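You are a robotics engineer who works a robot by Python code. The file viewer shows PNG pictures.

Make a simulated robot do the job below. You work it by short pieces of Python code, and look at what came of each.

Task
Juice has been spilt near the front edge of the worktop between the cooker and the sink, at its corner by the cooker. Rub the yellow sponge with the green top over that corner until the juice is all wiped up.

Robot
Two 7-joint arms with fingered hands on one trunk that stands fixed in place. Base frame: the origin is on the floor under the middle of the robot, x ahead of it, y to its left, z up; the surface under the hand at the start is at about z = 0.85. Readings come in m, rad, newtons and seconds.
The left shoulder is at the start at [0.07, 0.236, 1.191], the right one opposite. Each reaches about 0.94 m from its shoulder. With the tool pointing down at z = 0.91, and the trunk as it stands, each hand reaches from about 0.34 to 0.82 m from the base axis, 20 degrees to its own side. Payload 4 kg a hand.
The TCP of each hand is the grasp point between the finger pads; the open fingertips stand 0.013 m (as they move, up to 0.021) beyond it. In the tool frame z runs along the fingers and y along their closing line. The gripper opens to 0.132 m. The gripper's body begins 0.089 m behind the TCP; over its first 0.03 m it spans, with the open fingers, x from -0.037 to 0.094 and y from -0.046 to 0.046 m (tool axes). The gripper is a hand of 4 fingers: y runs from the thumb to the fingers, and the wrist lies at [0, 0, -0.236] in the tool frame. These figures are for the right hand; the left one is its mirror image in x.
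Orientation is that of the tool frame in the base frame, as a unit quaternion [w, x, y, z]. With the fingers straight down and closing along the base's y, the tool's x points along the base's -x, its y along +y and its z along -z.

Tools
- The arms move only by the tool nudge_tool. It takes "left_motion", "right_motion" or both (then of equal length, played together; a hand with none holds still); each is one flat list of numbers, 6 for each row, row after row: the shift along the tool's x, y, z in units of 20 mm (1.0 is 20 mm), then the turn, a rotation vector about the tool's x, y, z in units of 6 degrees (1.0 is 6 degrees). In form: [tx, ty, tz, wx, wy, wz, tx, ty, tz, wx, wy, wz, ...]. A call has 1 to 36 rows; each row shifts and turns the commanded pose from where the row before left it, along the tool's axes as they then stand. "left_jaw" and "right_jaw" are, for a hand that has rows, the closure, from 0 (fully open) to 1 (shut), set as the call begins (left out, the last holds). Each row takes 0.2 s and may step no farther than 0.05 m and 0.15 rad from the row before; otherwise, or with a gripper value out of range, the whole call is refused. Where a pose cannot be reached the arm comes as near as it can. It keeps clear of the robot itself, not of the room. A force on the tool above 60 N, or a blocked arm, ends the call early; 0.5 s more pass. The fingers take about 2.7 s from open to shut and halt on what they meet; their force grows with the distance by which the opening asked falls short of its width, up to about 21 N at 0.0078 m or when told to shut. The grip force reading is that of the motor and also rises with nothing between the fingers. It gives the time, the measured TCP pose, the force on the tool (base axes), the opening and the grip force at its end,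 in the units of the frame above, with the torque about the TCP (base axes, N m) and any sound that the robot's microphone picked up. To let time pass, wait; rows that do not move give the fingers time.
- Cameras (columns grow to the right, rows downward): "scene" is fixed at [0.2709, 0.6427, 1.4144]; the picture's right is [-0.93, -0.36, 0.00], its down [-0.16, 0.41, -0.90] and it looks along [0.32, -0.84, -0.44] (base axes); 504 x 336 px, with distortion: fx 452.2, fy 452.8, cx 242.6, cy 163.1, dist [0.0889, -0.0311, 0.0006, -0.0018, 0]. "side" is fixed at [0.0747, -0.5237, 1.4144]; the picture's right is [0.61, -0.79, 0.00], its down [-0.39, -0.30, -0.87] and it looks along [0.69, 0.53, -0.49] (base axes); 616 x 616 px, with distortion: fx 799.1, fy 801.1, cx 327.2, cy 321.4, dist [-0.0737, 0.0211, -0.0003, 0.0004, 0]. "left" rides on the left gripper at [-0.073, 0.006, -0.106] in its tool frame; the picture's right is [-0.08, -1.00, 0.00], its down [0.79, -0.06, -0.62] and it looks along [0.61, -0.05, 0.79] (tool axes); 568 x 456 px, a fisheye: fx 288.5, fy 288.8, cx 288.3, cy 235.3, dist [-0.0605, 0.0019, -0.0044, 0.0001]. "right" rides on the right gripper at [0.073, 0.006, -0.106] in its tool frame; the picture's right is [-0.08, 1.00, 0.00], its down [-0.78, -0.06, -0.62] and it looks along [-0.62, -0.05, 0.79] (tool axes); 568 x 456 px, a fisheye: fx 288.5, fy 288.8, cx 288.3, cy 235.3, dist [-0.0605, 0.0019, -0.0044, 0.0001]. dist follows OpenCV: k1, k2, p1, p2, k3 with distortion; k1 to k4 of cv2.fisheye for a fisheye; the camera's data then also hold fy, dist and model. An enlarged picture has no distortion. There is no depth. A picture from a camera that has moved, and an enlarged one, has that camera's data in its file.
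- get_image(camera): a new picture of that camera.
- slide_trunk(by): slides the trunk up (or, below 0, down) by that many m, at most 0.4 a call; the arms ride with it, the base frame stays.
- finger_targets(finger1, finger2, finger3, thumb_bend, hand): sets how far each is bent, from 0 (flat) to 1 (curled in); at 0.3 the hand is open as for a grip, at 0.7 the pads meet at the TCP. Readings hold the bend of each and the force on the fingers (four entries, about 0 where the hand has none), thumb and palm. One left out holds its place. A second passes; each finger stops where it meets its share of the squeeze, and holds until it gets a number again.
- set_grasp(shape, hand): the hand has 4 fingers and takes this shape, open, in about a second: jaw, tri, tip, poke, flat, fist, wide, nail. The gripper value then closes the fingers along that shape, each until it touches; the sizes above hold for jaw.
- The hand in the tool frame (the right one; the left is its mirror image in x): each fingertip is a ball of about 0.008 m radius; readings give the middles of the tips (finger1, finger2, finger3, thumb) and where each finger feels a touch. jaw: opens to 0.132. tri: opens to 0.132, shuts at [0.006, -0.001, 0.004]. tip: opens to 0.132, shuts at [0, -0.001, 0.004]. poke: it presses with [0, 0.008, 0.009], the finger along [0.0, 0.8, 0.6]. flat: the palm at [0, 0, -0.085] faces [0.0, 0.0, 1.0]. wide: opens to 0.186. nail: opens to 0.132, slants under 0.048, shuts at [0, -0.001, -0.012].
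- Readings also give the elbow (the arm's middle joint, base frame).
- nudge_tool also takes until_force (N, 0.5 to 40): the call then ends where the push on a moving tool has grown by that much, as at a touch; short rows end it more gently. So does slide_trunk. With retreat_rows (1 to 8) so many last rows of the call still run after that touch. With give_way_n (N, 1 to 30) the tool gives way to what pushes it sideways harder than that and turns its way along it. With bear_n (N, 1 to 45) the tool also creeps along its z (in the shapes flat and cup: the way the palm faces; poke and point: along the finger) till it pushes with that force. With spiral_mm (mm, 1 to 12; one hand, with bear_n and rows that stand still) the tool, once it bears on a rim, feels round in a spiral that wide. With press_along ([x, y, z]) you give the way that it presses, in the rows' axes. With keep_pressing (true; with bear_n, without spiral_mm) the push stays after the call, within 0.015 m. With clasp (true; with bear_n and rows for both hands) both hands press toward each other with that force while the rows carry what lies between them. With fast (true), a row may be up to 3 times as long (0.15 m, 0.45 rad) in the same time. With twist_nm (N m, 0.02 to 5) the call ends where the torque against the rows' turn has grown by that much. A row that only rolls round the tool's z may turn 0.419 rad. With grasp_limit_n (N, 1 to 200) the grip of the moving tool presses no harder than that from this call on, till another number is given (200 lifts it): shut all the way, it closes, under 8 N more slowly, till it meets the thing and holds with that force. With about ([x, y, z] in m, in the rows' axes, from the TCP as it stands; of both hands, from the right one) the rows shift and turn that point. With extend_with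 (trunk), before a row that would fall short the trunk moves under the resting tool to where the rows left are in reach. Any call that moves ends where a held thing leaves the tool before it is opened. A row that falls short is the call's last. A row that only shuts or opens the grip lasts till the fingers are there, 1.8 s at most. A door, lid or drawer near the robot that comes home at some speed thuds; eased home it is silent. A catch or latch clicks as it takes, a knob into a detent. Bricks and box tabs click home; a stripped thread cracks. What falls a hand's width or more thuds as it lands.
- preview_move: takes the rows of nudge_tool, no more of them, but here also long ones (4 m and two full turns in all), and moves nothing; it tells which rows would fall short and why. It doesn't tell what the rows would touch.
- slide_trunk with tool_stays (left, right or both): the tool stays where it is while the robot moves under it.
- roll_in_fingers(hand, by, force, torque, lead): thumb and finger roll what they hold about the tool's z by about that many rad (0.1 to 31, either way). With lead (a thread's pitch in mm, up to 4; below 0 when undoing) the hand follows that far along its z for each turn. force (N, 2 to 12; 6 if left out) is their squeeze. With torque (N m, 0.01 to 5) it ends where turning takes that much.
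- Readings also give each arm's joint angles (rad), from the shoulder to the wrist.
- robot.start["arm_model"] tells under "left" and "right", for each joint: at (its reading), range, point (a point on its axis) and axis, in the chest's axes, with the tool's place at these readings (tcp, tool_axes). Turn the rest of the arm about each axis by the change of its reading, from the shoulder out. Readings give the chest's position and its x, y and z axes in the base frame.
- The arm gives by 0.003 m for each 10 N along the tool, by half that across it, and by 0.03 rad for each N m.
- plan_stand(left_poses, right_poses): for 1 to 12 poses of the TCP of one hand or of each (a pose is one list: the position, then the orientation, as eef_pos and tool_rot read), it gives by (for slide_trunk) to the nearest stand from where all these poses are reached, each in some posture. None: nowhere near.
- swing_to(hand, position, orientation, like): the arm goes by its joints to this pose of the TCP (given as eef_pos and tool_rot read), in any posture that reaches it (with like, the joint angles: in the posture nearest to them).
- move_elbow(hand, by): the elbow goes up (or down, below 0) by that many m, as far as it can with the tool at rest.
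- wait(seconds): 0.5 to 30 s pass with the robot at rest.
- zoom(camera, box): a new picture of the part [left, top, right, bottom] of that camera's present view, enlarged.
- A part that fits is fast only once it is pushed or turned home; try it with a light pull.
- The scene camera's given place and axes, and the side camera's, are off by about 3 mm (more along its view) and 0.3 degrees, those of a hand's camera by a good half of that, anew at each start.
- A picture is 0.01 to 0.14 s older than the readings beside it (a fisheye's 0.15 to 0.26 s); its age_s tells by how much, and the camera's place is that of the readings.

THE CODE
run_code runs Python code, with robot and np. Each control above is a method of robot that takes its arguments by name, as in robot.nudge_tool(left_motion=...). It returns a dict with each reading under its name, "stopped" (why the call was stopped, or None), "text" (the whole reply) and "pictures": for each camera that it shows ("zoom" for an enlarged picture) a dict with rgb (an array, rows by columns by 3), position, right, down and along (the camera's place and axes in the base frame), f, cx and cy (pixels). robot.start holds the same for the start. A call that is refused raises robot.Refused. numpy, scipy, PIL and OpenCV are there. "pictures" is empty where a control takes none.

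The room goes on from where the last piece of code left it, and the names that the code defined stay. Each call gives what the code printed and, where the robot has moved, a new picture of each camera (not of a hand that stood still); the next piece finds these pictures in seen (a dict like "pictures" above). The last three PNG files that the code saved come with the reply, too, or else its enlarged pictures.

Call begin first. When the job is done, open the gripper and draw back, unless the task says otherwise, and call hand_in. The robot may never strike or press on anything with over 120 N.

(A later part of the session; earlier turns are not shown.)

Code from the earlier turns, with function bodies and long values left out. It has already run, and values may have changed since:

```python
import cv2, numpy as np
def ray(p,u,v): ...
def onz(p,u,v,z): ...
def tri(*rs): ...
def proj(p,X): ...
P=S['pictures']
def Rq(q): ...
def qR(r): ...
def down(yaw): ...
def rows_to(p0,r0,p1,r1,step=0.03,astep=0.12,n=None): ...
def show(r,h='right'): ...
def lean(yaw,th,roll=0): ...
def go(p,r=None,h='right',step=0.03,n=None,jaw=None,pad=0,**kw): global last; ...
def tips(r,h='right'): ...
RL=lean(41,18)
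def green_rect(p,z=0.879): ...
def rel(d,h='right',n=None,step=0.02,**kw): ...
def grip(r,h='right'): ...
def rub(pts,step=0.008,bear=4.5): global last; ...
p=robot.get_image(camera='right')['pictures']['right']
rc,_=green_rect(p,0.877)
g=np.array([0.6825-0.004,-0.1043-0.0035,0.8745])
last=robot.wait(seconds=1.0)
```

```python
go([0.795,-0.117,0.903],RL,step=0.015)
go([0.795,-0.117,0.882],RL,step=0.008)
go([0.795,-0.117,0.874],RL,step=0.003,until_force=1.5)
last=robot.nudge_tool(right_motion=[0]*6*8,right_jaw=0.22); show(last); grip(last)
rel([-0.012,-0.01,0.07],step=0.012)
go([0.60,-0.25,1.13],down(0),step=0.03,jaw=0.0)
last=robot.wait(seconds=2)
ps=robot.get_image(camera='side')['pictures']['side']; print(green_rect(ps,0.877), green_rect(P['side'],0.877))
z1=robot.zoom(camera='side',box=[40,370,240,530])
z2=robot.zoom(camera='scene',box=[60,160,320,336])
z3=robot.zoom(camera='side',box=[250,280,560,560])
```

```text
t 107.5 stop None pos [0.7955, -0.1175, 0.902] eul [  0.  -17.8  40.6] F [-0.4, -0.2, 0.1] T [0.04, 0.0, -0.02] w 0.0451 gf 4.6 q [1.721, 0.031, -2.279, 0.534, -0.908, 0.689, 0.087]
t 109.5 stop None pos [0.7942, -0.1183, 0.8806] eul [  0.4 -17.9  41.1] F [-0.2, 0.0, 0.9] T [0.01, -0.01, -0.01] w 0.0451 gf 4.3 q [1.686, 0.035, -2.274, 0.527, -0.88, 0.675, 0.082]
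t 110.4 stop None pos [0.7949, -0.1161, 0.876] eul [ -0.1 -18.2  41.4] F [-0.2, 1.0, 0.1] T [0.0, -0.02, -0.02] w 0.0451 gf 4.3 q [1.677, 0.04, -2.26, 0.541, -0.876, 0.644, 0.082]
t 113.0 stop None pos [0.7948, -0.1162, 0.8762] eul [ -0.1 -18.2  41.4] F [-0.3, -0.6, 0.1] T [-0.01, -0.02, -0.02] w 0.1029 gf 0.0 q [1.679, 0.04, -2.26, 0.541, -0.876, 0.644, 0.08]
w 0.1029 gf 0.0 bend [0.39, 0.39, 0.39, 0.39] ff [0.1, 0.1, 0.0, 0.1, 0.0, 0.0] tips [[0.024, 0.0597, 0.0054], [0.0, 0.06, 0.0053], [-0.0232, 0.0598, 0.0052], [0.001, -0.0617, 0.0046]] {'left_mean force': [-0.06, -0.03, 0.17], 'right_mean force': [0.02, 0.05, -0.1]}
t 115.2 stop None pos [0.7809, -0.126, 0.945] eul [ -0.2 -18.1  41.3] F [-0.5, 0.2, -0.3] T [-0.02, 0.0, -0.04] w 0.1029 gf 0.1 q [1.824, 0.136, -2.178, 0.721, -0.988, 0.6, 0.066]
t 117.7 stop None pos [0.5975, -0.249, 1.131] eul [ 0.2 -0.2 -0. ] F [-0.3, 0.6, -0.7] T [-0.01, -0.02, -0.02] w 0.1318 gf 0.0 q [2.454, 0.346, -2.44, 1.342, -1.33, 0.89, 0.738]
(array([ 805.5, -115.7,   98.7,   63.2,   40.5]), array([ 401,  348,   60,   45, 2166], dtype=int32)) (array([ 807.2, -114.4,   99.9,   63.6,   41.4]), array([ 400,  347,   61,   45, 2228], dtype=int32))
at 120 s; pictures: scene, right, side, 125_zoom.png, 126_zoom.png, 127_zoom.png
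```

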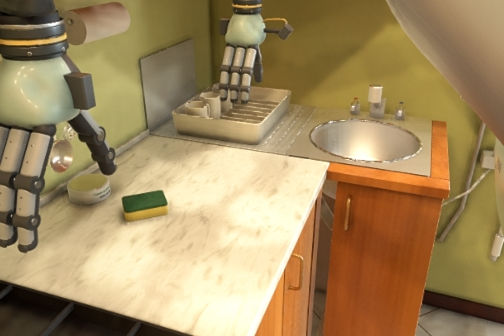

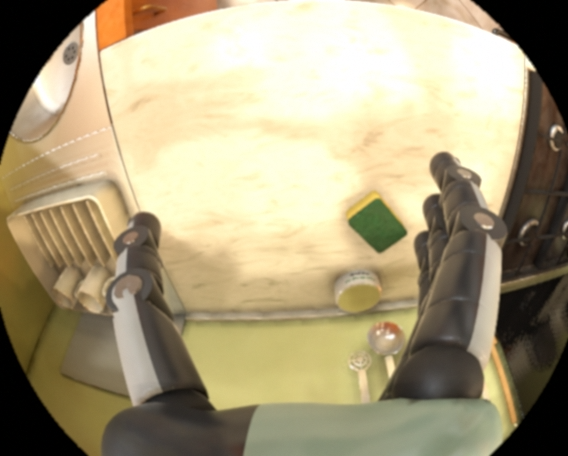

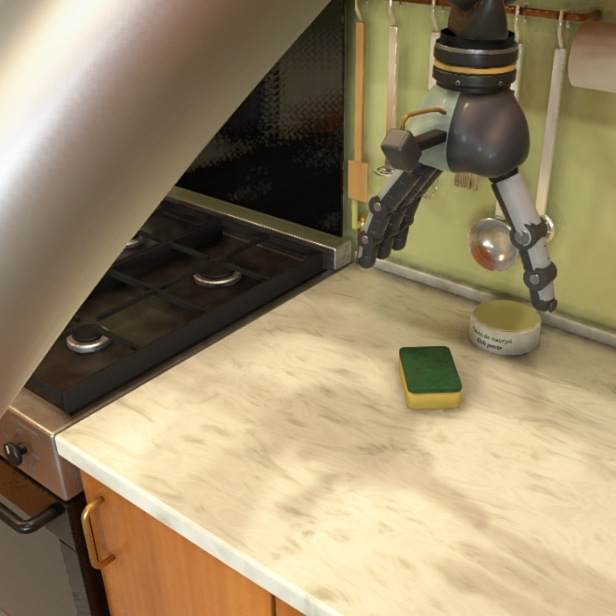

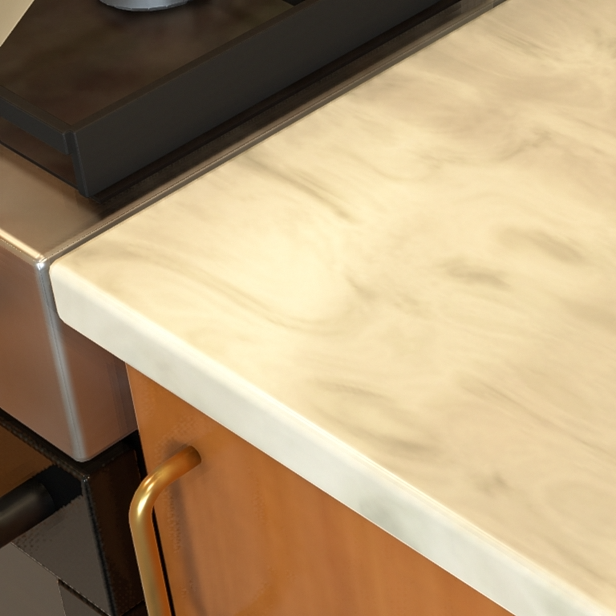

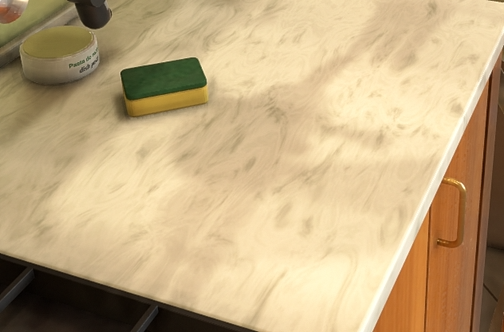

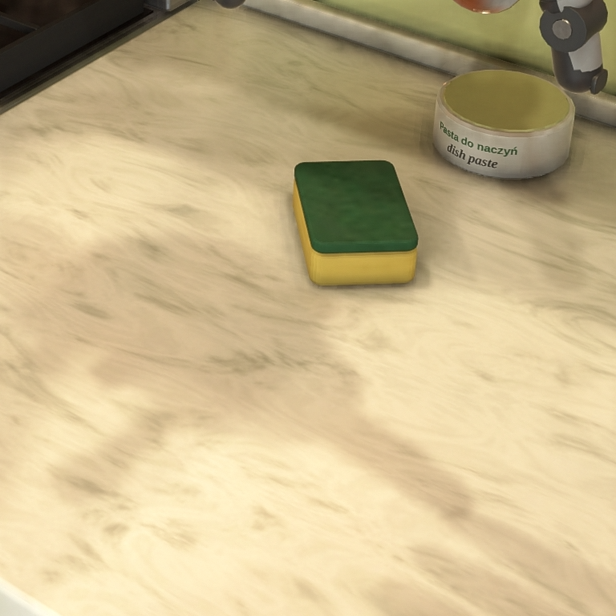

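Request:
hand_in()

```text
Handed in.
```

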